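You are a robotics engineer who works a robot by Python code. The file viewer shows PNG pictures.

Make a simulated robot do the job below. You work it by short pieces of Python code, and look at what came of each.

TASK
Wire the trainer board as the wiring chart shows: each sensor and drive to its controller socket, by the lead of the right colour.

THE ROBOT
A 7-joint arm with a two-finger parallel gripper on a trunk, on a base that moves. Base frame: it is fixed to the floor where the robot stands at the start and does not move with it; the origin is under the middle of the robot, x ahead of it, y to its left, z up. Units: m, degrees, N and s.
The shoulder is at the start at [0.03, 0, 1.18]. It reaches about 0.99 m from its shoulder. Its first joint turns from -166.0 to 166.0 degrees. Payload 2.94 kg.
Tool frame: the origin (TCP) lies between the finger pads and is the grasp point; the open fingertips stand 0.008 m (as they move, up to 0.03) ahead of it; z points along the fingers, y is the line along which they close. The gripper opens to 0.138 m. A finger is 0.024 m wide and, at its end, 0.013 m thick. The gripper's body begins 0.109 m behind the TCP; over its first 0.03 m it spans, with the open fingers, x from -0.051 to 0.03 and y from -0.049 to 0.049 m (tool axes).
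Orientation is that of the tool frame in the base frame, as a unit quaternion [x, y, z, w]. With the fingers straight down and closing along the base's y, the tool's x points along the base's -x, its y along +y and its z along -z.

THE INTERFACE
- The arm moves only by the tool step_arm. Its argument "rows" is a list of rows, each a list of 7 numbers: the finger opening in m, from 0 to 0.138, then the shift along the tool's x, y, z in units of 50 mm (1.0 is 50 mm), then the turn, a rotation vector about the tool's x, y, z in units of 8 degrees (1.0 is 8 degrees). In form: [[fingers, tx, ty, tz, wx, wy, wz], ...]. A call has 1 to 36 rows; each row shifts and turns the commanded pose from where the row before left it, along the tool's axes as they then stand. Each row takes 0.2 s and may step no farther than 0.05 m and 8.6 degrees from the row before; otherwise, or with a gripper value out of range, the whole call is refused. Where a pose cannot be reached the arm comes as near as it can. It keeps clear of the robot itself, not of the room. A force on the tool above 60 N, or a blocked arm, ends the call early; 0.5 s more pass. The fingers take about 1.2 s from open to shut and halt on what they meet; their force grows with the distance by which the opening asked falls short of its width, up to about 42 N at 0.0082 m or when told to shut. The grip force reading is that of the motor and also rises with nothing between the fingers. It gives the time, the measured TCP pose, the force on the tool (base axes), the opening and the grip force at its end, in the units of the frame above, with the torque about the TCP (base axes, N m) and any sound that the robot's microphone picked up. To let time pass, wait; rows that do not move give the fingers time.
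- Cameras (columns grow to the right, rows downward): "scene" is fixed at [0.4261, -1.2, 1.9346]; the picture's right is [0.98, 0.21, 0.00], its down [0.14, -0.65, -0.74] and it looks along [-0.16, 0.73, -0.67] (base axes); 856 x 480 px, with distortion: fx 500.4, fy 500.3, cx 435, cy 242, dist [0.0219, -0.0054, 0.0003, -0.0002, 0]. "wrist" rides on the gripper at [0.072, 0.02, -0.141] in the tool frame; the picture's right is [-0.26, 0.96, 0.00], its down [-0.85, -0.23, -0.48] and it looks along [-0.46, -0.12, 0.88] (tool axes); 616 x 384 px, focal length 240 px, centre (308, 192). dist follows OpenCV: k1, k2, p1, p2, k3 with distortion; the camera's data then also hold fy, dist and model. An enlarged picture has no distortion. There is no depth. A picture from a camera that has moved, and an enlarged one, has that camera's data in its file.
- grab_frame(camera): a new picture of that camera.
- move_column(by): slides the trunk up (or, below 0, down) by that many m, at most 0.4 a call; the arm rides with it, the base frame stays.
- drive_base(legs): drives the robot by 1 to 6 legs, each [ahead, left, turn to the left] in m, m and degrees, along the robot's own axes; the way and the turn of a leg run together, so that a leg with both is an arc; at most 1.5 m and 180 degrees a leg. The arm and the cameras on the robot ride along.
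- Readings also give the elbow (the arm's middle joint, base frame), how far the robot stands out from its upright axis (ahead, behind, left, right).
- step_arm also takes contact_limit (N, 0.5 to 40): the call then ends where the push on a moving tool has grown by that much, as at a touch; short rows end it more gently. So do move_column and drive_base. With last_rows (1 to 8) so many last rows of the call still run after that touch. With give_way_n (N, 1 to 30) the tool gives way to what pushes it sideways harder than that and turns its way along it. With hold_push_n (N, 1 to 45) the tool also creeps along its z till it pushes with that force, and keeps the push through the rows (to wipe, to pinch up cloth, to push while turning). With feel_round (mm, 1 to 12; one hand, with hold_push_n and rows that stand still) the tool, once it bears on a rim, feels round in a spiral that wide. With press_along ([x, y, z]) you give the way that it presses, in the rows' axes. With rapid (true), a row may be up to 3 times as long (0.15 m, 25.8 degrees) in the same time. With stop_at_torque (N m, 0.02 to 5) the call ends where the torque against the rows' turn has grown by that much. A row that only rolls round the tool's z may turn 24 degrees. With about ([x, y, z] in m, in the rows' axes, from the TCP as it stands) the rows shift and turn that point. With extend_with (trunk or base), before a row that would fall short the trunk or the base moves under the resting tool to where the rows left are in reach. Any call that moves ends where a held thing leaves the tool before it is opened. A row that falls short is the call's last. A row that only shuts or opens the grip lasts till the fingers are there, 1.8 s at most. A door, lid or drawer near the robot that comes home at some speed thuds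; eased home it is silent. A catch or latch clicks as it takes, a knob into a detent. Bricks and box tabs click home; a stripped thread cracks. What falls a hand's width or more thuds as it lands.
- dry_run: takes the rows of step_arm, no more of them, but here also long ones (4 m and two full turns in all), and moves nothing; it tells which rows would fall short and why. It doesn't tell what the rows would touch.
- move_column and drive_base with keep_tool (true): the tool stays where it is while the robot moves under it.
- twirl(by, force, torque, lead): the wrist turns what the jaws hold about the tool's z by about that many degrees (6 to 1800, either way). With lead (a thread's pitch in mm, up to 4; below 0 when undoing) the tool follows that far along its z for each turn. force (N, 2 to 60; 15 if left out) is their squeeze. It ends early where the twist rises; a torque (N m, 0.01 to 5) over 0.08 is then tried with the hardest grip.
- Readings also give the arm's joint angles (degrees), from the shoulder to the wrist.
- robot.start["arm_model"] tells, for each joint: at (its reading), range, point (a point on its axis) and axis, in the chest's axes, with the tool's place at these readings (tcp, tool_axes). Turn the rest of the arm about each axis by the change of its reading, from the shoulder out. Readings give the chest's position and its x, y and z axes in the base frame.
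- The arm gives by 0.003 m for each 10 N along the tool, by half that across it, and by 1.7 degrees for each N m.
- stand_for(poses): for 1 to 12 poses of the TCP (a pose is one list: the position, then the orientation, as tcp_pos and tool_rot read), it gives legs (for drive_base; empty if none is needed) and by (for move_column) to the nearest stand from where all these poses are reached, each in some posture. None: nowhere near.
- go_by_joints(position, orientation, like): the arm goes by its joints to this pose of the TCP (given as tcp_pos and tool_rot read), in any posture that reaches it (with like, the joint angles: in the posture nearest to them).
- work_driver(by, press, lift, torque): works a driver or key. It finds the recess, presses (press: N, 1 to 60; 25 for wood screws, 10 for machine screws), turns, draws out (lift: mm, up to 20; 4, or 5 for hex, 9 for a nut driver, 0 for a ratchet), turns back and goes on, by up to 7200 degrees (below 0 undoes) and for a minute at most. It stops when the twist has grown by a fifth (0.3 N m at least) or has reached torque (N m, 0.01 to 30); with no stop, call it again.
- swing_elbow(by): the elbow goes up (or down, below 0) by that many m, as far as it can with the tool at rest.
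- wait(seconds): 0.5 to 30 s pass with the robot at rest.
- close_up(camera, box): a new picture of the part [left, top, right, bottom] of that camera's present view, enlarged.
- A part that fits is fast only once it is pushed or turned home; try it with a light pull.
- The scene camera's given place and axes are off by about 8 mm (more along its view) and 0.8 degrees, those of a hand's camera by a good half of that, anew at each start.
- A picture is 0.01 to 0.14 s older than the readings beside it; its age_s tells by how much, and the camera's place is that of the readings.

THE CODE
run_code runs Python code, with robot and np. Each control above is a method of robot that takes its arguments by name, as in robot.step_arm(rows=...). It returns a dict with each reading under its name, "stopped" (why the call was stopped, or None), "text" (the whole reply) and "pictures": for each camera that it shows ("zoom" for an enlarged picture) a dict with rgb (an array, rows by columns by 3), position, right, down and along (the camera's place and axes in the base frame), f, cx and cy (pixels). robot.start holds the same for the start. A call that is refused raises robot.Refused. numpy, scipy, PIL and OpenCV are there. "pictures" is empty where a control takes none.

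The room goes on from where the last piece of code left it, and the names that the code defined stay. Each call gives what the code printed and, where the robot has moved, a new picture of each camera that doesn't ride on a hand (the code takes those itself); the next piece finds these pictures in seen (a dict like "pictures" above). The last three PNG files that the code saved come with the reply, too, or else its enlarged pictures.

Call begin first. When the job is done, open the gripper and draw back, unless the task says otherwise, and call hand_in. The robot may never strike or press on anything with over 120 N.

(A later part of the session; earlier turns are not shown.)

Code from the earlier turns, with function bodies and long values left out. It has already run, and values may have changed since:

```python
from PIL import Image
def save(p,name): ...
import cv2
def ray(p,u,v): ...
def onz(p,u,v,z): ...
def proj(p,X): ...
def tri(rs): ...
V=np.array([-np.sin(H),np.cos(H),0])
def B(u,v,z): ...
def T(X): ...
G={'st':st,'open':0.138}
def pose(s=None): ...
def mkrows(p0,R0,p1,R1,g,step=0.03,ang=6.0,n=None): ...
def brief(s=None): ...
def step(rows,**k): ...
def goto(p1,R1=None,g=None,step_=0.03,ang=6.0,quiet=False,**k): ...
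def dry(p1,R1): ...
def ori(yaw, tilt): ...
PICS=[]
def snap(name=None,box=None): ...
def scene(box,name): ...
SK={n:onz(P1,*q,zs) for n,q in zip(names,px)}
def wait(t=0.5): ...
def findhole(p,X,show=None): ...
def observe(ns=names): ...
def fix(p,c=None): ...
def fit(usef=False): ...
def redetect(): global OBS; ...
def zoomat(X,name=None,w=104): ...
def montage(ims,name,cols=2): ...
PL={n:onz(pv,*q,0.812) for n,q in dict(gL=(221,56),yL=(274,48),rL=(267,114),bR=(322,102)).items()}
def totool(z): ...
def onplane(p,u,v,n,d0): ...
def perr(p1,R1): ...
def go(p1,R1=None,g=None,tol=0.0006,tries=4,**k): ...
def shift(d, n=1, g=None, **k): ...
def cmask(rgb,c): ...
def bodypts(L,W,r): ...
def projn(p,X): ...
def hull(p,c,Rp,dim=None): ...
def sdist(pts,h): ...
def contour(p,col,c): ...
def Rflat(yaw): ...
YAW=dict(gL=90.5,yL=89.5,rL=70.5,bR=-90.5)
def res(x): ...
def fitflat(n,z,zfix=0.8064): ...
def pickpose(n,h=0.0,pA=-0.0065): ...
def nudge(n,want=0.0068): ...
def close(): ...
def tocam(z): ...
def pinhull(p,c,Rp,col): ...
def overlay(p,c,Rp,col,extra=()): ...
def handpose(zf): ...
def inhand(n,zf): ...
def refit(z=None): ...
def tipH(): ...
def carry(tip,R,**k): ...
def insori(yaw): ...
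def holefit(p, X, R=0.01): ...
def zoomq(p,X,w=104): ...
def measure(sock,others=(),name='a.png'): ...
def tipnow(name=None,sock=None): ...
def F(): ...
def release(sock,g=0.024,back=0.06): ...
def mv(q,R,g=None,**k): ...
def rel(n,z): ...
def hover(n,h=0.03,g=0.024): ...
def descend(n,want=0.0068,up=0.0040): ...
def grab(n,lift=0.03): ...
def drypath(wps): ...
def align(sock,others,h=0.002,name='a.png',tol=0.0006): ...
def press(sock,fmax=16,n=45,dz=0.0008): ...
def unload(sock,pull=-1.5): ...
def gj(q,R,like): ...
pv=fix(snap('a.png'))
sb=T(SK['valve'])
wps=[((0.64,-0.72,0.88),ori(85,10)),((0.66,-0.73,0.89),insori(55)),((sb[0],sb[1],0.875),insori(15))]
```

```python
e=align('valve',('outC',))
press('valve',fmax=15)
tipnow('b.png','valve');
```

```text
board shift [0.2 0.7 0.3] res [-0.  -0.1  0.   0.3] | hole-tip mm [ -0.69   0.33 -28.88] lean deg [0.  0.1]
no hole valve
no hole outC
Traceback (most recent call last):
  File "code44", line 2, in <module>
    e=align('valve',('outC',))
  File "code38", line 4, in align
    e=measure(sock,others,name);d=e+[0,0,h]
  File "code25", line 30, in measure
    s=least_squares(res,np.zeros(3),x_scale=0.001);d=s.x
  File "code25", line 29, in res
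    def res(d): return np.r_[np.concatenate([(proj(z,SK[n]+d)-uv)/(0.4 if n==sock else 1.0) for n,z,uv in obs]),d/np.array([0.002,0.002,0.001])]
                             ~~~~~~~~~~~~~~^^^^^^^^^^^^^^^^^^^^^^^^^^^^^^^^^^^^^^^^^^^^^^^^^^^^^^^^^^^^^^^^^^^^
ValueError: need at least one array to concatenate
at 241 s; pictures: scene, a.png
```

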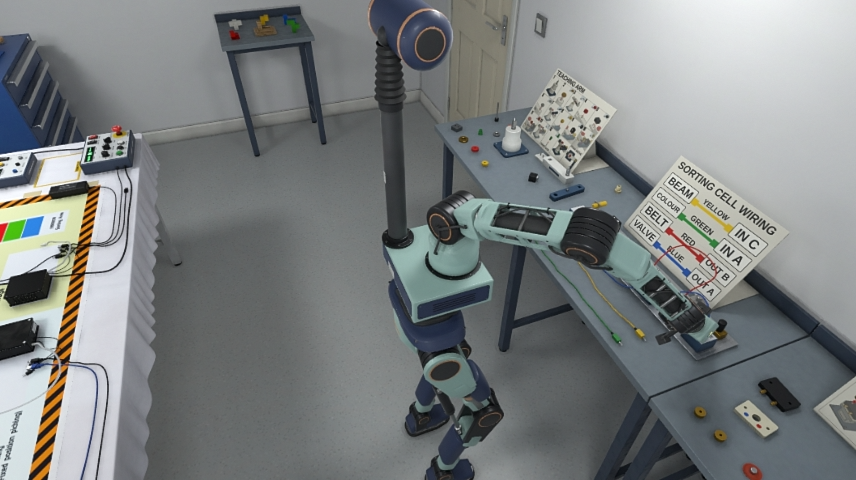

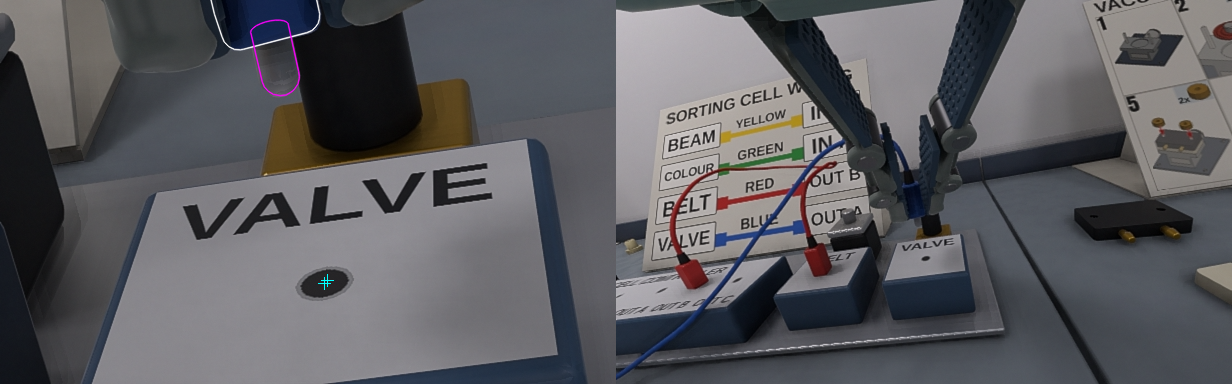

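```python
brief();montage([PICS[-2]['rgb'][::-1,::-1],PICS[-3]['rgb'][::-1,::-1]],'a.png')
z=fix(PICS[-2]);print(proj(z,SK['valve']))
g=cv2.cvtColor(z['rgb'],cv2.COLOR_RGB2GRAY);print(g[170:215:3,270:350:4])
```

```text
t=241 uvz [ 0.6943 -0.7169  0.8899] F [-0.   0.  -0.2] gap 0.0133 grip 38.5 J [66.2, 63.5, 32.9, 85.8, 37.7, 21.8, -102.9] 
[307.698  191.9545]
[[ 76  76  78  78  82  85  87  94  95  97  99 104 111 116 117 120 123 124
  123 126]
 [ 78  78  78  81  84  86  91  96  92  95  97 101 113 118 116 119 123 125
  124 125]
 [ 78  76  77  81  84  90  73 100  81  97  70 108 106  92 122 122 126 127
  128 128]
 [ 76  78  77  79  76  78  42  41  41  41  42  41  42 111  91 123 126 127
  130 130]
 [ 77  78  63  85  39  41  41  42  41  42  42  43  42  60 106 124 126 127
  130 128]
 [ 76  74  79  40  42  42  41  42  41  42  42  42  43  40 107 126 127 128
  129 130]
 [ 77  81  39  41  42  42  42  42  35  35  35  36  42 101 125 128 129 130
  130 132]
 [ 63  49  42  42  42  42  43  36  37  37  37  37  70 100 130 130 132 131
  132 135]
 [ 64  59  42  42  42  36  28  29  38  37  33  84  93 119 129 128 133 134
  133 137]
 [ 66  79  42  35  38  38  31  31  35  54 101 108 120 121 125 129 130 133
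  135 136]
 [ 80  66  77  73  55  60  59  91  88 105 125 121 123 126 126 132 132 133
  138 139]
 [ 83  87  85  88  87  91 105 115 118 120 124 125 128 128 128 132 134 134
  136 139]
 [ 86  85  92 101 110 105 113 118 123 122 122 126 127 129 129 133 134 135
  136 139]
 [ 93  93 101 108 116 113 117 123 126 129 122 128 129 131 131 128 136 136
  136 138]
 [103 104 107 111 118 115 123 122 112 110 108 110 131 130 129 128 134 134
  137 135]]
at 241 s; pictures: a.png
```

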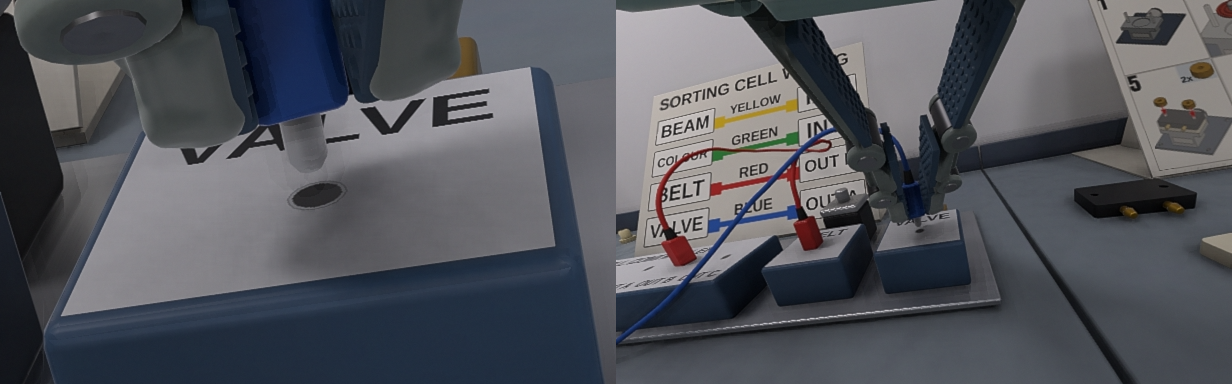

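```python
def holefit(p,X,R=0.010):
    q=proj(p,X);g=cv2.GaussianBlur(cv2.cvtColor(p['rgb'],cv2.COLOR_RGB2GRAY).astype(np.float32),(0,0),0.9)
    s=p['f']/((X-p['position'])@p['along']);x0,y0=int(round(q[0])),int(round(q[1]));rx,ry=int(s*R*1.0),int(s*R*0.6)
    if x0-rx<0 or y0-ry<0 or x0+rx>=g.shape[1] or y0+ry>=g.shape[0]: return None
    k=int(s*0.008)|1;bg=cv2.morphologyEx(g,cv2.MORPH_CLOSE,cv2.getStructuringElement(cv2.MORPH_ELLIPSE,(k,k)))
    sub=(g/np.maximum(bg,1))[y0-ry:y0+ry+1,x0-rx:x0+rx+1]
    for th in(0.6,0.5,0.68):
        m=cv2.morphologyEx((sub<th).astype(np.uint8),cv2.MORPH_OPEN,np.ones((3,3),np.uint8));n,lab,stt,cen=cv2.connectedComponentsWithStats(m);best=None
        for i in range(1,n):
            x,y,w,h,a=stt[i]
            if x==0 or y==0 or x+w>=m.shape[1] or y+h>=m.shape[0] or w<s*0.003 or w>s*0.011 or a<0.5*w*h: continue
            d=np.linalg.norm(cen[i]-[rx,ry])
            if d<s*0.004 and(best is None or d<best[0]):best=(d,i)
        if best is not None: return cen[best[1]]+[x0-rx,y0-ry]
e=align('valve',())
press('valve',fmax=15)
tipnow('b.png','valve');
```

```text
board shift [-0.6 -1.2 -0.4] res [0. 0.] | hole-tip mm [-1.64 -0.18 -3.  ] lean deg [-0.   0.1]
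board shift [1.  0.2 0.5] res [-0. -0.] | hole-tip mm [ 1.44 -0.11 -4.09] lean deg [-0.1  0.1]
board shift [-0.4 -0.9 -0.3] res [0. 0.] | hole-tip mm [-0.25 -0.03 -2.08] lean deg [-0.  0.]
[0.3 0.6 1.9] [ 0.2 -0.2 -0.5] 0.0133
[0.4 0.2 0.6] [ 0.3  0.2 -0.3] 0.0133
[-0.1 -1.6  0.1] [ 0. -0. -0.] 0.0133
[-0.3 -0.3 -1.2] [-0.3 -0.1  1.4] 0.0133
[-0.3 -0.4 -1.5] [0.5 0.1 2.2] 0.0133
[-0.7 -0.4 -1.6] [-0.2 -1.3  1.8] 0.0133
[-0.1 -0.3 -2.6] [ 0.1 -0.9  3.2] 0.0133
[-0.1 -0.3 -2.6] [-0.3 -1.   3. ] 0.0133
[-0.  -0.5 -3.1] [-0.1 -1.3  4. ] 0.0133
[ 0.  -0.5 -3.7] [-0.1 -0.8  4.9] 0.0133
[-0.1 -0.5 -3.9] [-0.1 -1.3  5.8] 0.0133
[-0.1 -0.4 -4. ] [-0.3 -1.1  6. ] 0.0133
[ 0.3 -1.4 -4.1] [-0.3 -1.4  7.1] 0.0133
[ 0.3 -1.5 -4.2] [-0.5 -0.9  7.2] 0.0133
[ 0.3 -1.5 -4.6] [-1.2 -0.7  8.6] 0.0133
[-1.1 -0.5 -4.5] [-0.7 -1.   8.8] 0.0133
[-1.1 -0.4 -4.8] [-1.6 -0.5 10.1] 0.0133
[-1.1 -0.4 -4.9] [-1.1 -0.5 10.4] 0.0133
[-0.6 -0.  -6. ] [-1.4 -0.5 11.4] 0.0133
   ! heard: snap
[ 0.1 -0.6 -9.4] [-0.9 -0.5  8.9] 0.0133
[ 0.1 -0.6 -9.4] [-0.6 -0.3  8.8] 0.0133
[-0.6  0.  -9.1] [-1.   0.4  8.9] 0.0133
[-0.7  0.1 -9.4] [-1.2  0.4 10.5] 0.0133
[-0.6  0.1 -9.4] [-1.1  0.5 12.7] 0.0133
[-0.5  0.1 -9.4] [-1.7  0.5 14.2] 0.0133
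[-0.6  0.1 -9.4] [-1.1  0.6 13.7] 0.0133
[-0.6 -0.  -9.5] [-0.3 -0.7 15.2] 0.0133
tip-socket mm [ 0.   0.5 -9.4]
at 267 s; pictures: scene, a.png, b.png
```

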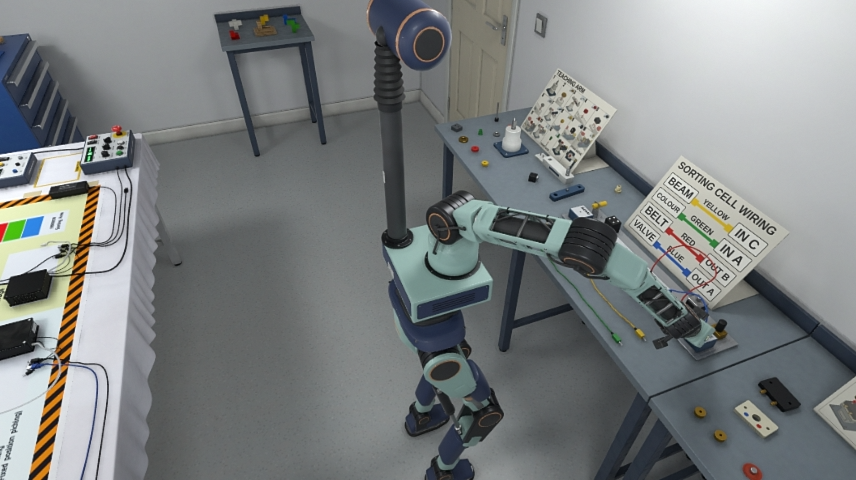

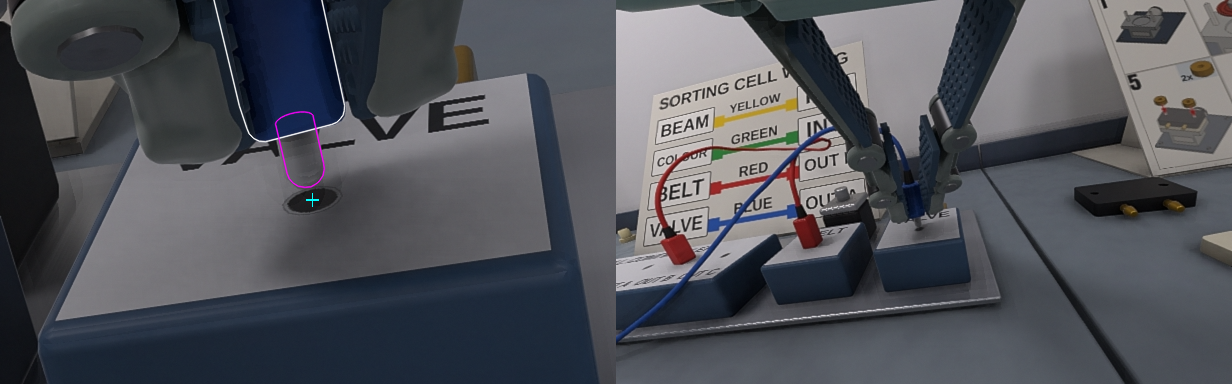

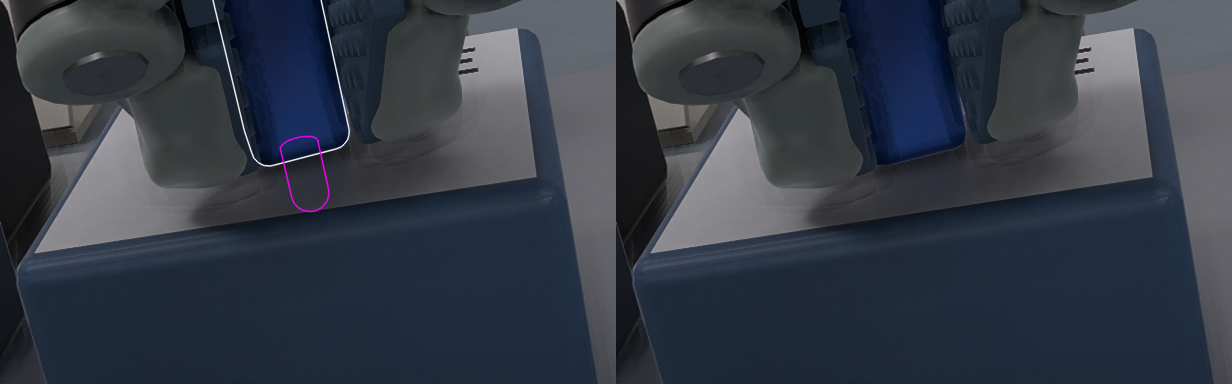

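```python
unload('valve',pull=-1.0);release('valve')
mv((0.58,-0.70,1.03),ori(10,25))
mv((0.57,-0.45,1.03),ori(-40,-5))
mv((0.60,-0.33,0.98),ori(-90,-30),g=0.05);wait()
pv=fix(snap('c.png'))
scene([520,190,760,380],'b.png')
```

```text
[-0.6  0.  -9.4] [-1.3 -0.2 14.5]
[-0.6  0.  -9.4] [-0.3  0.5 10.3]
[-0.6 -0.  -9.4] [ 1.6 -0.2  6.4]
[-0.6  0.1 -9.4] [ 2.1 -0.6  3.1]
[-0.7  0.1 -9.4] [1.  1.1 2.5]
[-0.7  0.1 -9.4] [1.4 1.4 2.2]
[-0.7  0.1 -9.4] [3.5 0.3 0.9]
[-0.7 -0.  -9.4] [ 0.7  0.6 -1.2]
t=276 uvz [ 0.6929 -0.718   0.8767] F [ 0.  -0.3 -0.3] gap 0.0237 grip 0.0 J [66.5, 65.2, 33.3, 85.4, 37.1, 21.0, -103.7] 
t=278 uvz [ 0.6522 -0.7307  0.9186] F [-0.1  0.1  0.2] gap 0.0241 grip 0.6 J [72.5, 58.3, 34.6, 92.1, 36.8, 23.4, -103.9] 
t=279 uvz [ 0.5781 -0.6998  1.0294] F [ 0.8 -0.   1.1] gap 0.0241 grip 0.1 J [53.5, 29.4, 12.5, 101.7, 23.9, 36.5, -71.3] 
t=282 uvz [ 0.5719 -0.4502  1.0304] F [-0.2  0.8 -0.2] gap 0.0241 grip 0.1 J [3.8, 26.6, -7.8, 101.0, 6.9, 57.5, 25.2] 
t=284 uvz [ 0.6006 -0.3302  0.9792] F [ 0.1 -0.3  0.6] gap 0.0501 grip 0.2 J [6.9, 35.8, -3.9, 102.2, 39.9, 55.2, 52.7]
at 285 s; pictures: scene, a.png, c.png, b.png
```

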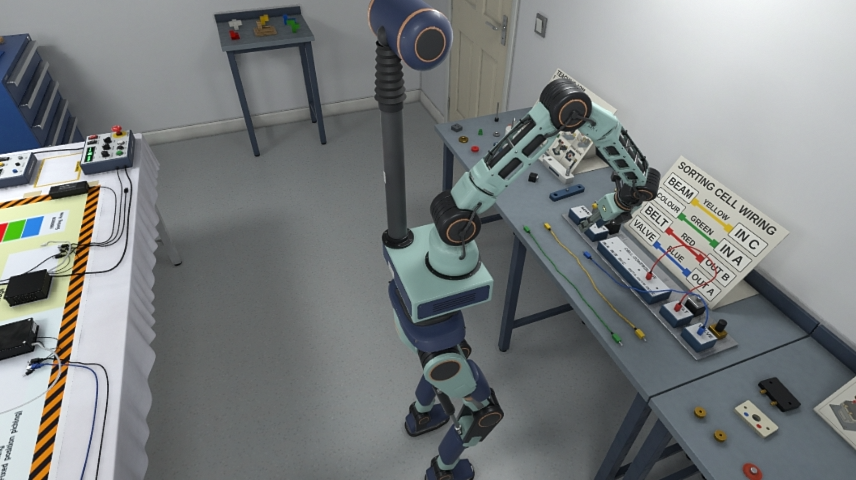

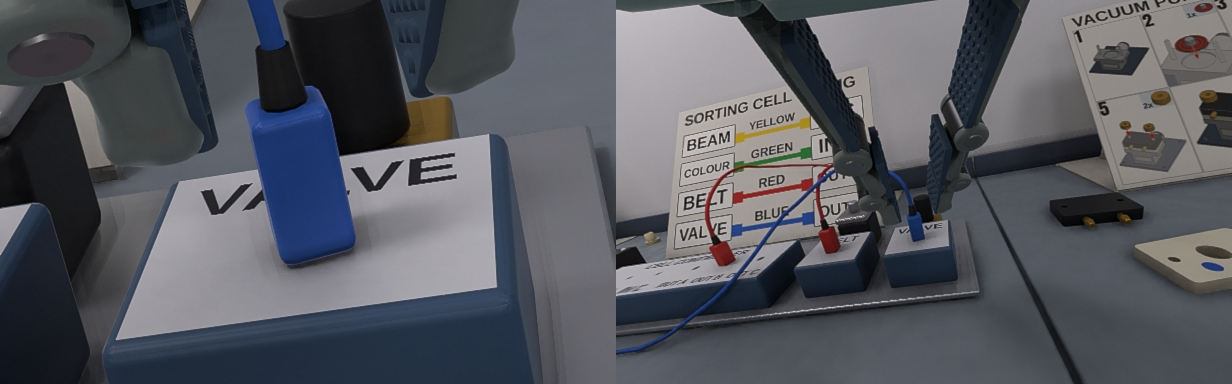

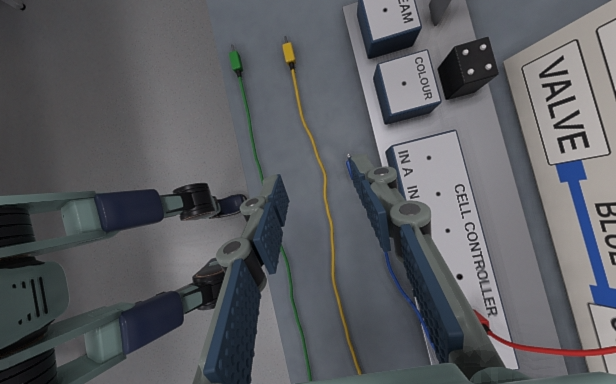

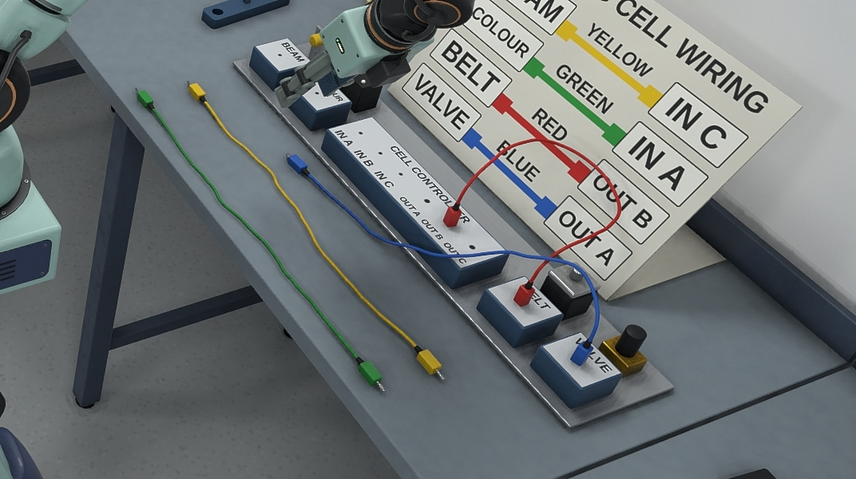

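```python
PL['bL']=onz(pv,349,156,0.8064)-V*0.022;YAW['bL']=90;print(T(PL['bL']))
mv((0.63,-0.35,0.93),ori(-90,-40),g=0.04);wait()
z=zoomat(PL['bL']);im=fitflat('bL',z)
hover('bL');descend('bL')
```

```text
[ 0.638  -0.3043  0.8064]
t=286 uvz [ 0.6299 -0.3494  0.9314] F [ 0.3 -0.8 -0.2] gap 0.0402 grip 0.2 J [15.3, 48.9, -0.2, 92.4, 45.6, 60.5, 43.5] 
Traceback (most recent call last):
  File "code48", line 4, in <module>
    z=zoomat(PL['bL']);im=fitflat('bL',z)
                          ~~~~~~~^^^^^^^^
  File "code19", line 5, in fitflat
    c0=onz(z,*cen,zfix)
TypeError: Value after * must be an iterable, not NoneType
at 286 s; pictures: scene, 813_zoom.png
```

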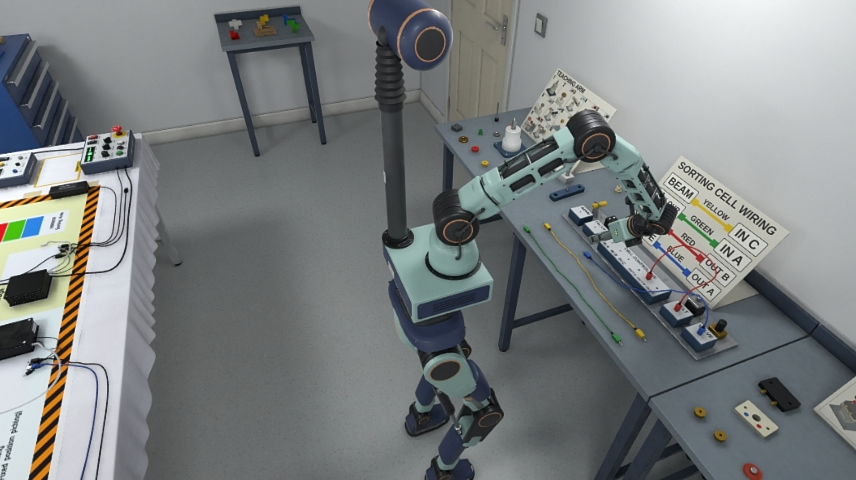

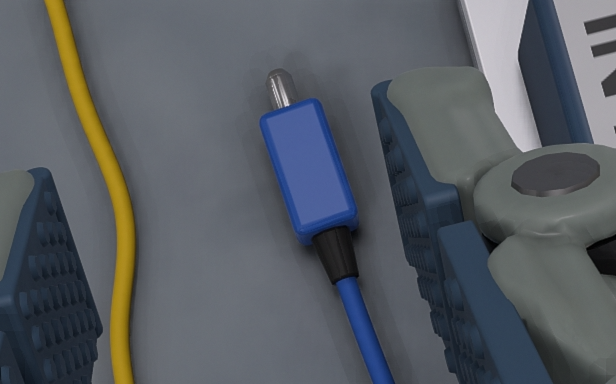

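```python
h=cv2.cvtColor(z['rgb'],cv2.COLOR_RGB2HSV);print(h[160,305],h[300,200],h[200,415],h[300,500])
def cmask(rgb,c):
    a=cv2.GaussianBlur(rgb,(0,0),0.7);h=cv2.cvtColor(a,cv2.COLOR_RGB2HSV).astype(int);Hh,S,Vv=h[...,0],h[...,1],h[...,2]
    a=a.astype(int)
    if c=='r':m=((Hh<10)|(Hh>168))&(S>80)&(Vv>35)
    if c=='y':m=(Hh>15)&(Hh<35)&(S>80)&(Vv>45)
    if c=='g':m=(Hh>50)&(Hh<85)&(S>70)&(Vv>25)
    if c=='b':m=(Hh>106)&(Hh<122)&(((S>140)&(Vv>60))|(a[...,2]-a[...,1]>42))
    return cv2.morphologyEx(m.astype(np.uint8),cv2.MORPH_CLOSE,np.ones((3,3),np.uint8))
im=fitflat('bL',z);montage([im],'c.png',1)
hover('bL');descend('bL')
```

```text
[112 130 155] [108  26 116] [106 114  49] [107 108  85]
bL fit [ 0.6392 -0.3002  0.8064] 95.2 moved mm [1.1 4.  0. ] med res 0.33
t=287 uvz [ 0.6405 -0.3159  0.8592] F [-0.8 -0.2  0.3] gap 0.024 grip 0.2 J [15.1, 62.3, 3.1, 82.7, 46.0, 62.0, 38.8] 
bL fit [ 0.6406 -0.3003  0.8064] 95.0 moved mm [ 1.4 -0.1  0. ] med res 0.67
t=290 uvz [ 0.6415 -0.3184  0.8345] F [-0.1 -0.1  0. ] gap 0.024 grip 0.1 J [15.3, 65.6, 3.1, 80.4, 46.0, 61.6, 38.3] 
bL fit [ 0.6409 -0.3003  0.8064] 95.1 moved mm [0.3 0.  0. ] med res 1.14
plug centre from corner (along,side,up) mm [6.5 0.1 0.7] tcp z 0.8345
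bL fit [ 0.6385 -0.3011  0.8064] 95.0 moved mm [-2.3 -0.7  0. ] med res 0.92
plug centre from corner (along,side,up) mm [7.3 0.4 1.3] tcp z 0.834
bL fit [ 0.6387 -0.2981  0.8064] 95.4 moved mm [0.2 3.  0. ] med res 1.34
plug centre from corner (along,side,up) mm [9.5 0.3 5. ] tcp z 0.8303
bL fit [ 0.6397 -0.3003  0.8064] 94.9 moved mm [ 1.  -2.2  0. ] med res 0.76
plug centre from corner (along,side,up) mm [5.1 0.4 3.4] tcp z 0.8299
bL fit [ 0.6389 -0.3006  0.8064] 95.0 moved mm [-0.7 -0.3  0. ] med res 0.87
plug centre from corner (along,side,up) mm [6.5 0.9 3.6] tcp z 0.8311
t=295 uvz [ 0.6409 -0.3169  0.8311] F [-0.1 -0.2 -0.2] gap 0.0241 grip 0.5 J [15.3, 66.3, 3.2, 80.0, 46.0, 61.3, 38.1]
at 295 s; pictures: scene, c.png, a.png, b.png
```

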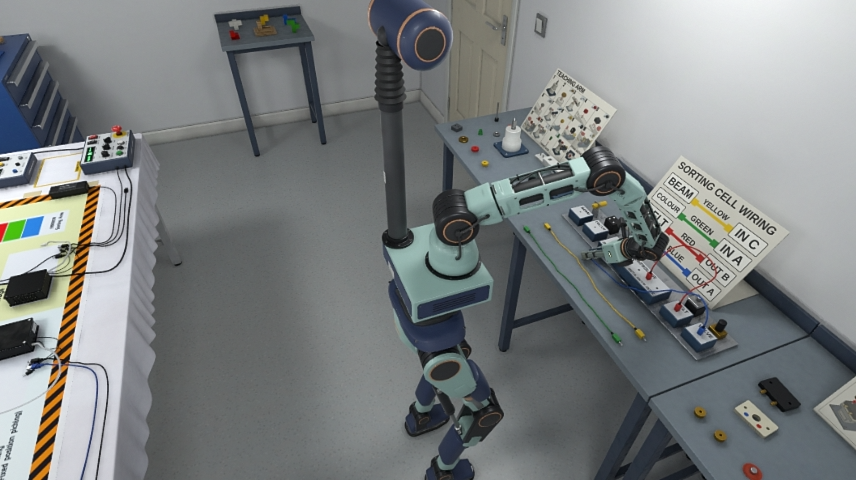

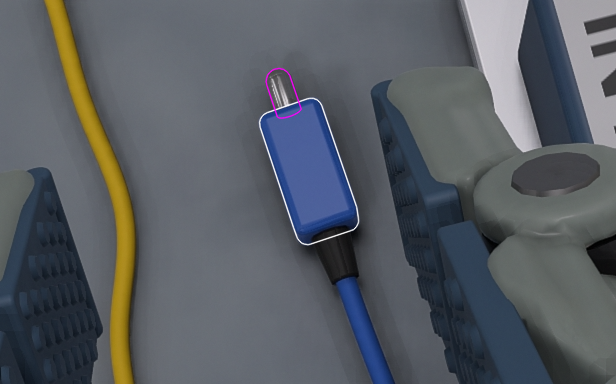

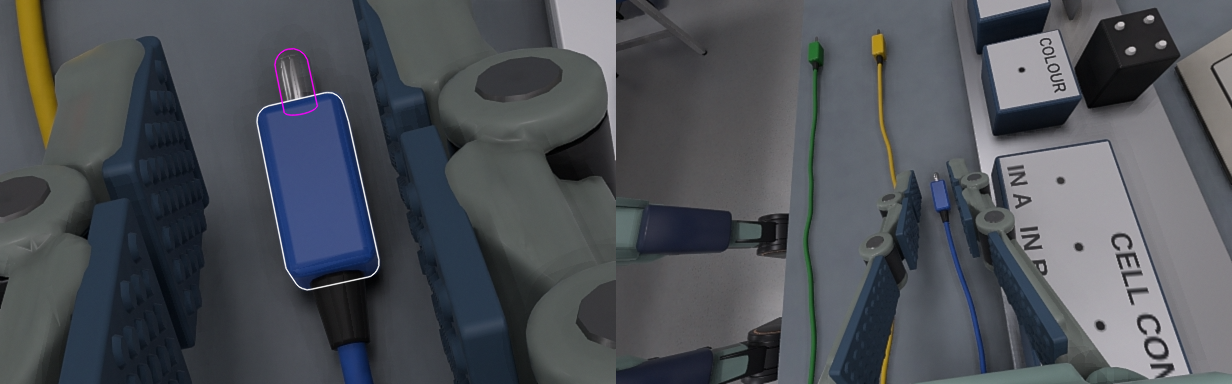

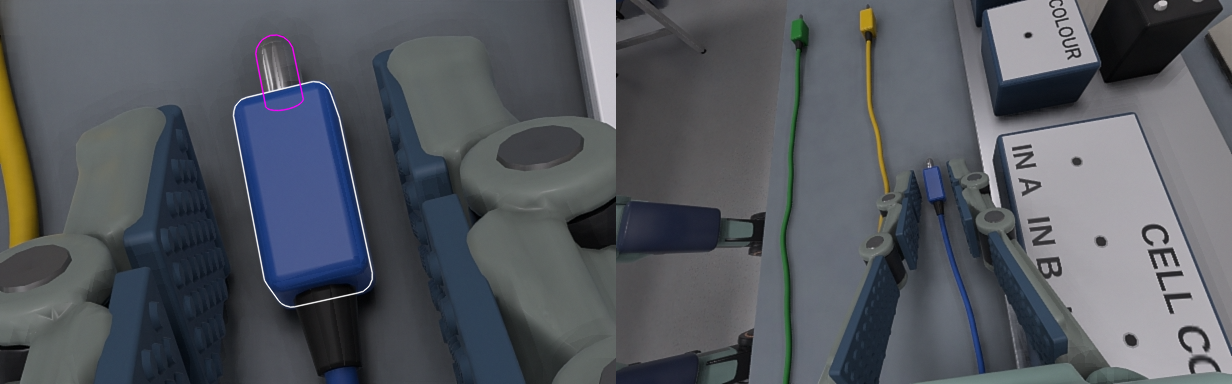

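```python
grab('bL')
sb=T(SK['outA'])
wps=[((0.645,-0.32,0.90),ori(-85,-30)),((0.66,-0.34,0.92),ori(-75,15)),((0.69,-0.38,0.905),insori(-45)),((sb[0],sb[1]+0.005,0.895),insori(-15))]
print(drypath(wps))
for w in wps: carry(*w,step_=0.015)
wait();print(G['st']['elbow'])
scene([520,190,760,380],'b.png')
e=measure('outA',('inC','inB','inA'),'c.png')
```

```text
bL fit [ 0.6389 -0.3006  0.8064] 95.0 moved mm [0. 0. 0.] med res 0.9
t=297 uvz [ 0.641  -0.3168  0.8311] F [-0.1  0.1  0.1] gap 0.0131 grip 37.5 J [15.3, 66.3, 3.2, 80.0, 46.0, 61.3, 38.1] 
in hand [-4.8624 -0.87   28.9801] [0.7051 0.0095 0.709 ]
refit mm [ 0.05 -0.15 -0.07] deg [-0.05 -0.03  2.06] c [-5.2 -0.  29.4]
t=299 uvz [ 0.6399 -0.3167  0.8595] F [ 0.3  0.1 -0.9] gap 0.0131 grip 37.8 J [15.2, 62.3, 3.1, 82.2, 45.7, 62.5, 39.5] 
every row is in reach
t=300 uvz [ 0.6509 -0.3525  0.9351] F [ 0.3 -0.3 -0.4] gap 0.0131 grip 37.1 J [7.9, 48.2, -4.5, 87.1, 37.6, 60.2, 50.3] 
t=303 uvz [ 0.6588 -0.3386  0.9672] F [-0.1  0.4  0.3] gap 0.0131 grip 37.9 J [-31.1, 42.8, -27.7, 91.8, 4.6, 47.3, 82.2] 
t=306 uvz [ 0.6722 -0.3623  0.9441] F [-0.8  0.5 -0.1] gap 0.0131 grip 37.4 J [-59.4, 54.9, -51.0, 112.6, -16.7, 10.3, 91.5] 
t=308 uvz [ 0.6987 -0.4356  0.9339] F [-0.3 -0.1  0.5] gap 0.0131 grip 37.7 J [-41.1, 53.8, -52.0, 121.5, -34.9, -31.2, 73.0] 
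[0.4065, 0.0221, 1.374]
board shift [ 0.6 -0.7  0.2] res [-0.  -0.1  0.  -0.1  0.1  0.1  0.   0.1] | hole-tip mm [ -1.1   -5.41 -47.63] lean deg [-0.2  0. ]
at 308 s; pictures: scene, a.png, b.png, c.png
```

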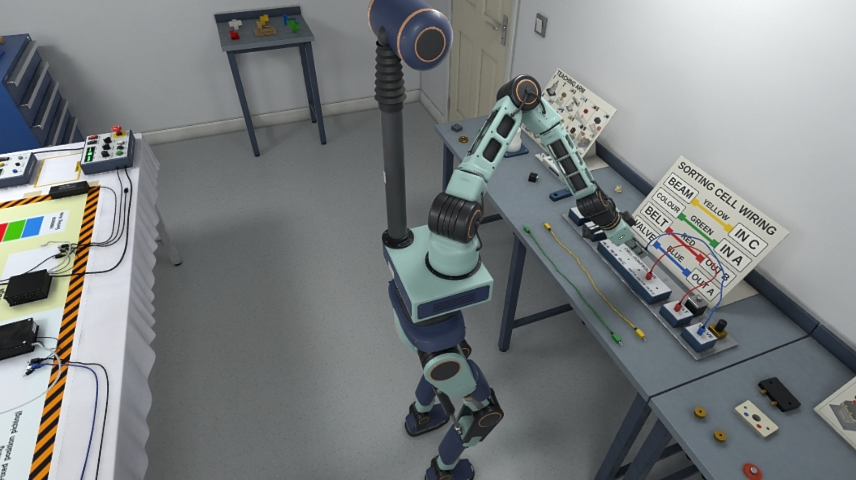

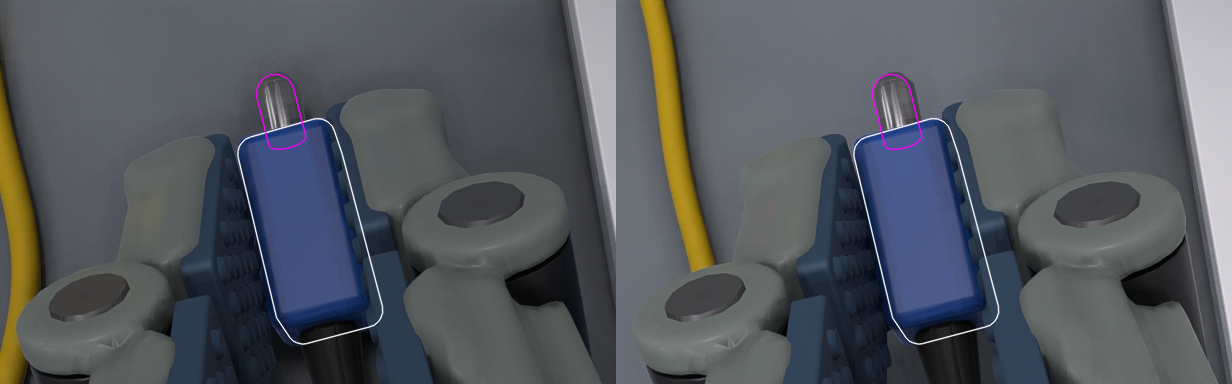

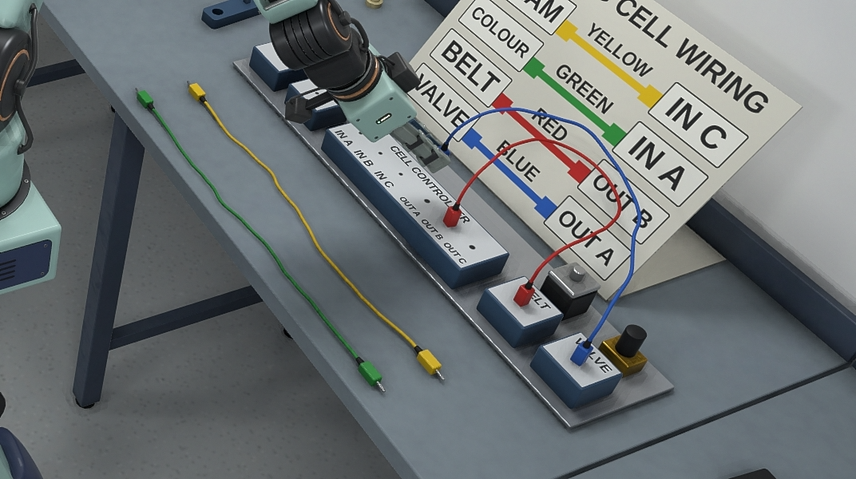

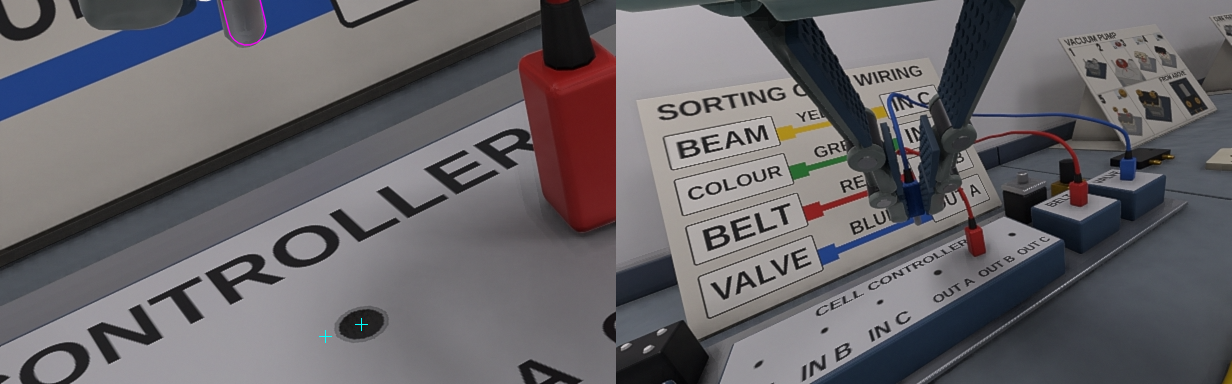

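```python
def square():
    ang=np.arctan2(G['Rp'][2,0],G['Rp'][0,0]);a=np.array([np.cos(ang),0,np.sin(ang)]);y=np.array([0,np.sign(G['Rp'][1,1]),0]);G['Rp']=np.stack([a,y,np.cross(a,y)],1);G['c'][1]=-0.00025
square()
montage([overlay(tocam(G['ref']),G['c'],G['Rp'],'b')],'c.png',1)
carry((sb[0],sb[1],0.87),insori(-12),step_=0.01);wait()
e=align('outA',('inC','inB','inA'))
press('outA',fmax=15)
tipnow('b.png','outA');
```

```text
t=309 uvz [ 0.701  -0.443   0.9083] F [ 0.2  0.3 -0.1] gap 0.0131 grip 38.1 J [-40.4, 59.1, -52.0, 121.2, -31.2, -36.1, 69.5] 
board shift [-0.8 -1.1  0.2] res [-0.1 -0.3  0.2 -0.   0.1  0.4  0.   0.3] | hole-tip mm [ -1.44   0.65 -23.93] lean deg [0.4 0.3]
no hole inA
board shift [-1.2 -0.5  1.1] res [ 0.1  0.2  0.  -0.1 -0.3 -0.4] | hole-tip mm [ 0.99  0.77 -3.98] lean deg [0.5 0.4]
no hole inA
board shift [-0.  -0.2 -0.1] res [-0.1 -0.1  0.5  0.1 -0.1  0.2] | hole-tip mm [-0.06 -0.04 -3.28] lean deg [0.4 0.3]
no hole inA
board shift [-0.2  0.   0.4] res [-0.1 -0.2  0.1  0.2  0.   0.2] | hole-tip mm [ 0.05 -0.12 -2.27] lean deg [0.5 0.3]
[0.  0.2 1.1] [-0.1  0.1 -0.2] 0.0131
[-0.2  0.9  1.2] [ 0.1 -0.2 -0.1] 0.0131
[-0.2  0.9  1.2] [-0.2 -0.1 -0.2] 0.0131
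[ 0.2 -0.7 -0.7] [ 2.2 -1.   0.1] 0.0131
[-0.3  0.6 -1.9] [ 1.2 -0.4  1.3] 0.0131
[-0.3  0.7 -2.2] [ 2.3 -1.3  2.1] 0.0131
[-0.1 -0.  -3.2] [ 1.1 -0.4  2. ] 0.0131
[ 1.8  0.6 -3.5] [ 1.4 -0.1  2.4] 0.0131
[ 1.8  0.6 -3.5] [ 1.2 -0.1  2.9] 0.0131
[ 1.8  0.6 -3.8] [ 0.5 -0.2  4.5] 0.0131
[-0.2 -0.3 -4.6] [0.4 0.5 5.6] 0.0131
[-0.3 -0.3 -4.9] [0.6 0.2 6.4] 0.0131
[-0.3 -0.3 -5. ] [ 0.2 -0.2  7. ] 0.0131
[-0.5 -0.7 -4.4] [-0.2  0.1  8. ] 0.0131
[-0.5 -0.7 -4.6] [-0.3  0.1  8.6] 0.0131
[-0.2 -0.6 -6.6] [-0.1  0.4  9.9] 0.0131
[-0.3 -0.7 -6.8] [ 0.   0.6 10.2] 0.0131
[-0.3  0.8 -6.8] [-0.4  0.3 12. ] 0.0131
[-0.9 -1.  -8.5] [0.5 0.4 8.6] 0.0131
   ! heard: snap
[ 0.8  0.1 -8.4] [0.  0.3 8.8] 0.0131
[  0.8  -0.7 -10.6] [0.1 0.2 9.1] 0.0131
[  0.7  -0.6 -10.6] [-0.9  0.5 10.8] 0.0131
[  0.7  -0.6 -10.6] [-0.8  0.5 10.8] 0.0131
[  0.8  -0.6 -10.6] [-0.6  0.8 12.4] 0.0131
[  0.8  -0.6 -10.6] [-1.1  0.7 14.4] 0.0131
[  0.8  -0.7 -10.6] [-1.4  1.2 16.7] 0.0131
tip-socket mm [  1.9   0.1 -10.5]
at 337 s; pictures: scene, c.png, a.png, b.png
```

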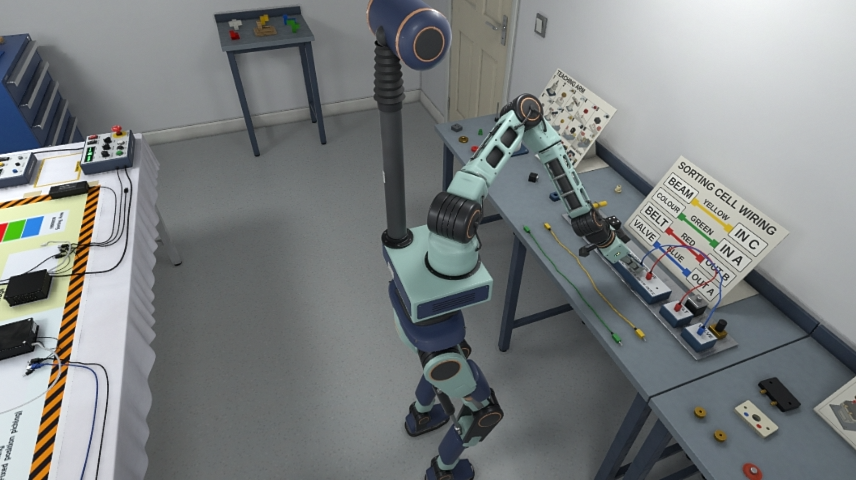

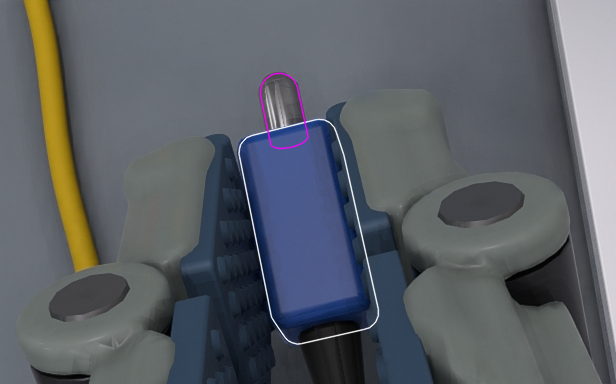

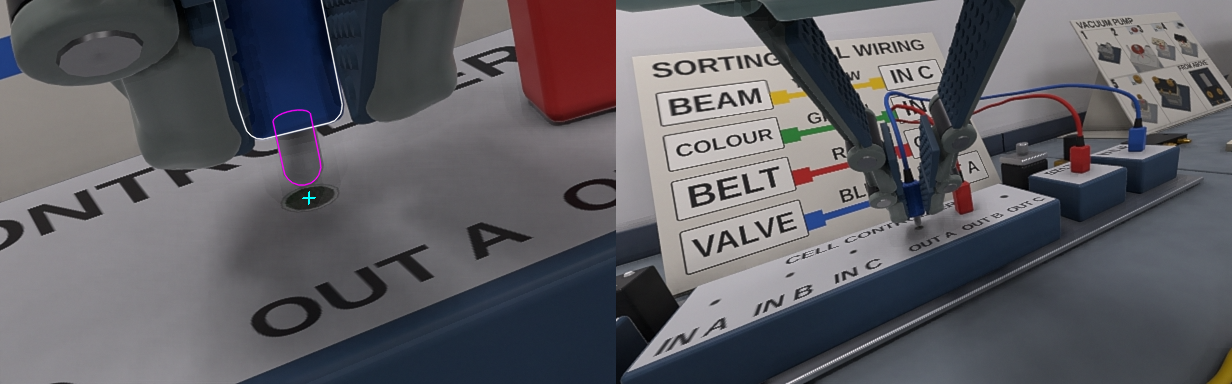

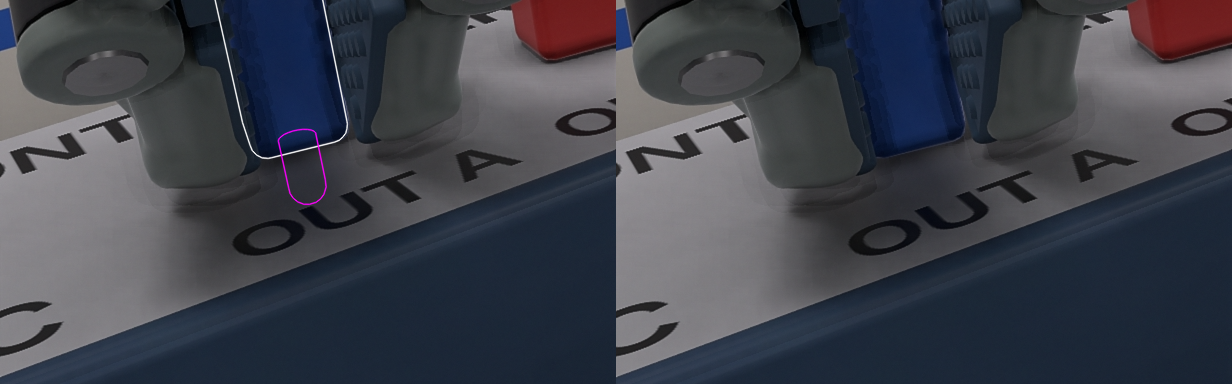

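```python
unload('outA',pull=-1.0);release('outA',g=0.022)
Image.open('a.png').save('c.png')
mv((0.58,-0.42,1.05),ori(-10,35))
gj((0.56,-0.25,1.05),ori(-60,-10),[-10,30,0,100,10,55,60])
mv((0.59,-0.18,0.93),ori(-90,-40),g=0.035);wait()
z=zoomat(PL['yL']);im=fitflat('yL',z)
hover('yL');descend('yL')
```

```text
[  0.8  -0.7 -10.6] [-0.2  0.5 12.5]
[  0.7  -0.8 -10.6] [0.1 0.2 8.6]
[  0.7  -0.7 -10.7] [0.9 0.1 4.8]
[  0.6  -0.6 -10.6] [ 1.3 -0.5  3. ]
[  0.7  -0.7 -10.7] [ 3.6 -1.   1.1]
[  0.6  -0.6 -10.7] [ 0.6 -0.4 -1.5]
t=345 uvz [ 0.6986 -0.4426  0.8748] F [-0.   0.2  0.2] gap 0.0214 grip 0.0 J [-40.1, 64.6, -50.4, 119.6, -26.8, -38.0, 69.1] 
t=347 uvz [ 0.6567 -0.4333  0.9173] F [-0.1  0.3 -0.1] gap 0.0216 grip 0.1 J [-45.5, 56.9, -54.1, 129.3, -28.2, -38.6, 66.8] 
t=349 uvz [ 0.5799 -0.4209  1.0507] F [-0.1  0.6 -0.6] gap 0.022 grip 0.0 J [-48.3, 11.8, -54.7, 136.0, -109.1, -6.2, 117.9] 
t=353 uvz [ 0.5602 -0.2509  1.0504] F [ 0.8 -0.3  0.7] gap 0.0215 grip 0.1 J [-15.1, 24.1, -5.5, 101.6, 13.6, 58.5, 62.6] 
t=355 uvz [ 0.5895 -0.1785  0.9304] F [0.  0.4 0.2] gap 0.0345 grip 0.1 J [4.4, 43.4, 9.5, 105.9, 53.8, 43.3, 48.2] 
yL fit [ 0.5912 -0.1244  0.8064] 89.2 moved mm [-0.1  0.1  0.3] med res 0.76
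t=356 uvz [ 0.5913 -0.1407  0.8598] F [ 0.1  0.4 -0.1] gap 0.024 grip 0.2 J [6.1, 55.8, 14.8, 102.2, 60.8, 37.8, 38.7] 
yL fit [ 0.5915 -0.1226  0.8064] 88.8 moved mm [0.4 1.8 0. ] med res 1.15
t=359 uvz [ 0.5893 -0.1399  0.8347] F [-0.1  0.3 -0.4] gap 0.024 grip 0.2 J [7.0, 59.2, 16.1, 101.7, 62.9, 35.3, 35.1] 
yL fit [ 0.5908 -0.1228  0.8064] 89.1 moved mm [-0.8 -0.2  0. ] med res 0.93
plug centre from corner (along,side,up) mm [ 6.4 -1.1  0.1] tcp z 0.8347
yL fit [ 0.5915 -0.1228  0.8064] 89.2 moved mm [0.7 0.  0. ] med res 0.85
plug centre from corner (along,side,up) mm [6.8 0.1 2.7] tcp z 0.8333
yL fit [ 0.591  -0.1235  0.8064] 88.7 moved mm [-0.5 -0.7  0. ] med res 1.2
plug centre from corner (along,side,up) mm [7.2 0.1 3.1] tcp z 0.8318
yL fit [ 0.5909 -0.1235  0.8064] 89.1 moved mm [-0.1 -0.   0. ] med res 0.98
plug centre from corner (along,side,up) mm [6.  0.4 4.5] tcp z 0.8302
t=362 uvz [ 0.5919 -0.1383  0.8302] F [ 0.3 -0.2  0.1] gap 0.024 grip 0.6 J [6.9, 60.0, 16.0, 101.0, 62.9, 35.2, 34.9]
at 363 s; pictures: scene, c.png, a.png, b.png
```

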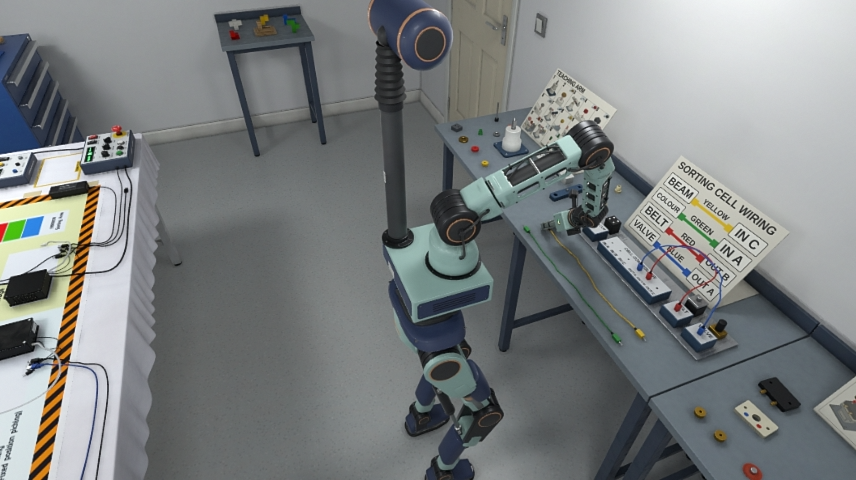

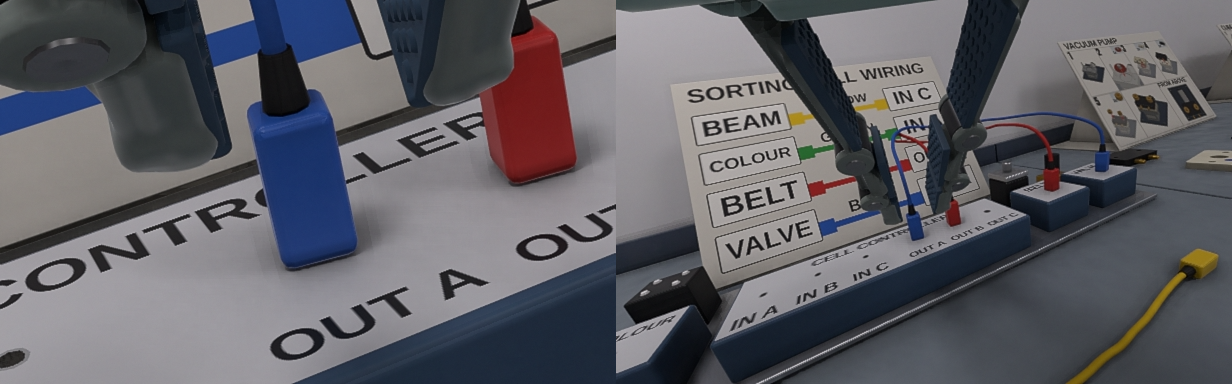

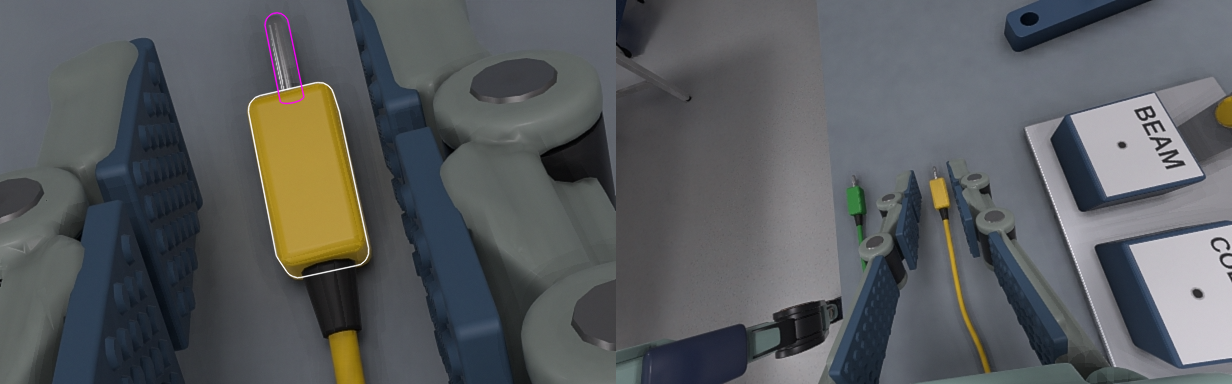

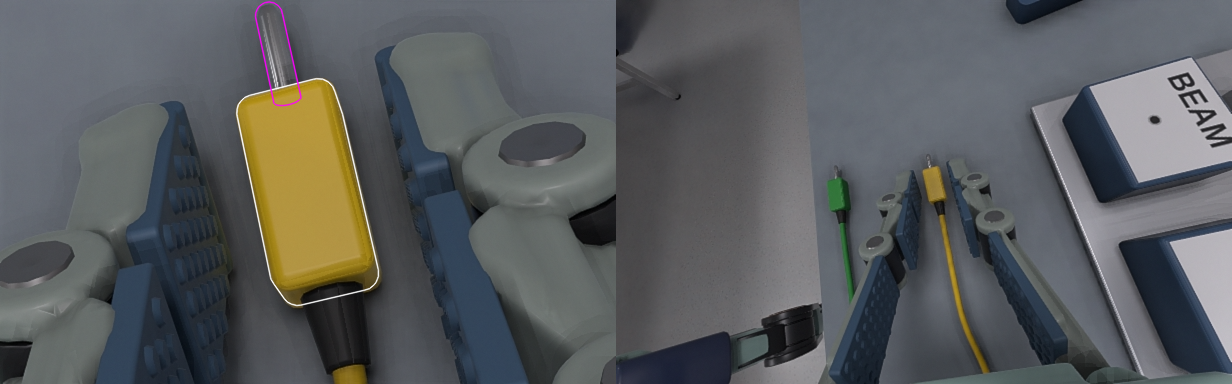

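```python
_grab=grab
def grab(n):
    _grab(n);square();montage([overlay(tocam(G['ref']),G['c'],G['Rp'],n[0])],'a.png',1)
grab('yL')
sb=T(SK['beam'])
wps=[((0.60,-0.125,0.88),ori(-88,-30)),((0.62,-0.125,0.89),ori(-70,15)),((0.66,-0.125,0.885),insori(-40)),((sb[0],sb[1],0.87),insori(-10))]
print(drypath(wps))
for w in wps: carry(*w,step_=0.012)
wait();print(G['st']['elbow'])
scene([500,170,740,360],'b.png')
e=measure('beam',('colour','inA'),'c.png')
```

```text
yL fit [ 0.5909 -0.1235  0.8064] 89.1 moved mm [0. 0. 0.] med res 1.02
t=365 uvz [ 0.5917 -0.1386  0.8301] F [0.2 0.2 0.2] gap 0.0133 grip 37.9 J [7.0, 60.0, 16.0, 101.1, 62.9, 35.2, 34.8] 
in hand [-4.3079 -0.3622 28.1998] [ 0.7109 -0.0053  0.7032]
refit mm [0.23 0.35 0.1 ] deg [ 0.84 -0.01  0.29] c [-4.3 -0.6 28.5]
t=367 uvz [ 0.5912 -0.1405  0.86  ] F [-0.1  0.1 -0.4] gap 0.0133 grip 38.4 J [6.7, 55.7, 15.7, 103.1, 62.0, 36.6, 37.6] 
every row is in reach
t=368 uvz [ 0.601  -0.1619  0.9127] F [ 0.7 -0.1 -1.4] gap 0.0133 grip 38.1 J [-7.1, 44.0, 2.8, 101.1, 46.2, 40.7, 59.8] 
t=371 uvz [ 0.6213 -0.1259  0.9398] F [0.1 0.2 0.2] gap 0.0133 grip 38.6 J [-49.8, 50.6, -26.1, 81.4, 6.2, 54.4, 98.3] 
t=373 uvz [ 0.6421 -0.1099  0.9283] F [-0.  -0.6 -0.2] gap 0.0133 grip 38.4 J [-72.8, 60.9, -40.7, 89.0, -17.4, 38.8, 103.8] 
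t=375 uvz [ 0.6916 -0.1274  0.9151] F [-0.4  1.1 -0.2] gap 0.0133 grip 38.7 J [-70.7, 59.6, -46.0, 104.2, -30.5, 0.7, 92.4] 
[0.2486, 0.0579, 1.342]
board shift [-0.2 -0.1  0.3] res [ 0.3  0.6 -0.5 -0.3 -0.4 -1.8] | hole-tip mm [ -0.07   0.35 -24.25] lean deg [-0.1  0. ]
at 375 s; pictures: scene, a.png, b.png, c.png
```

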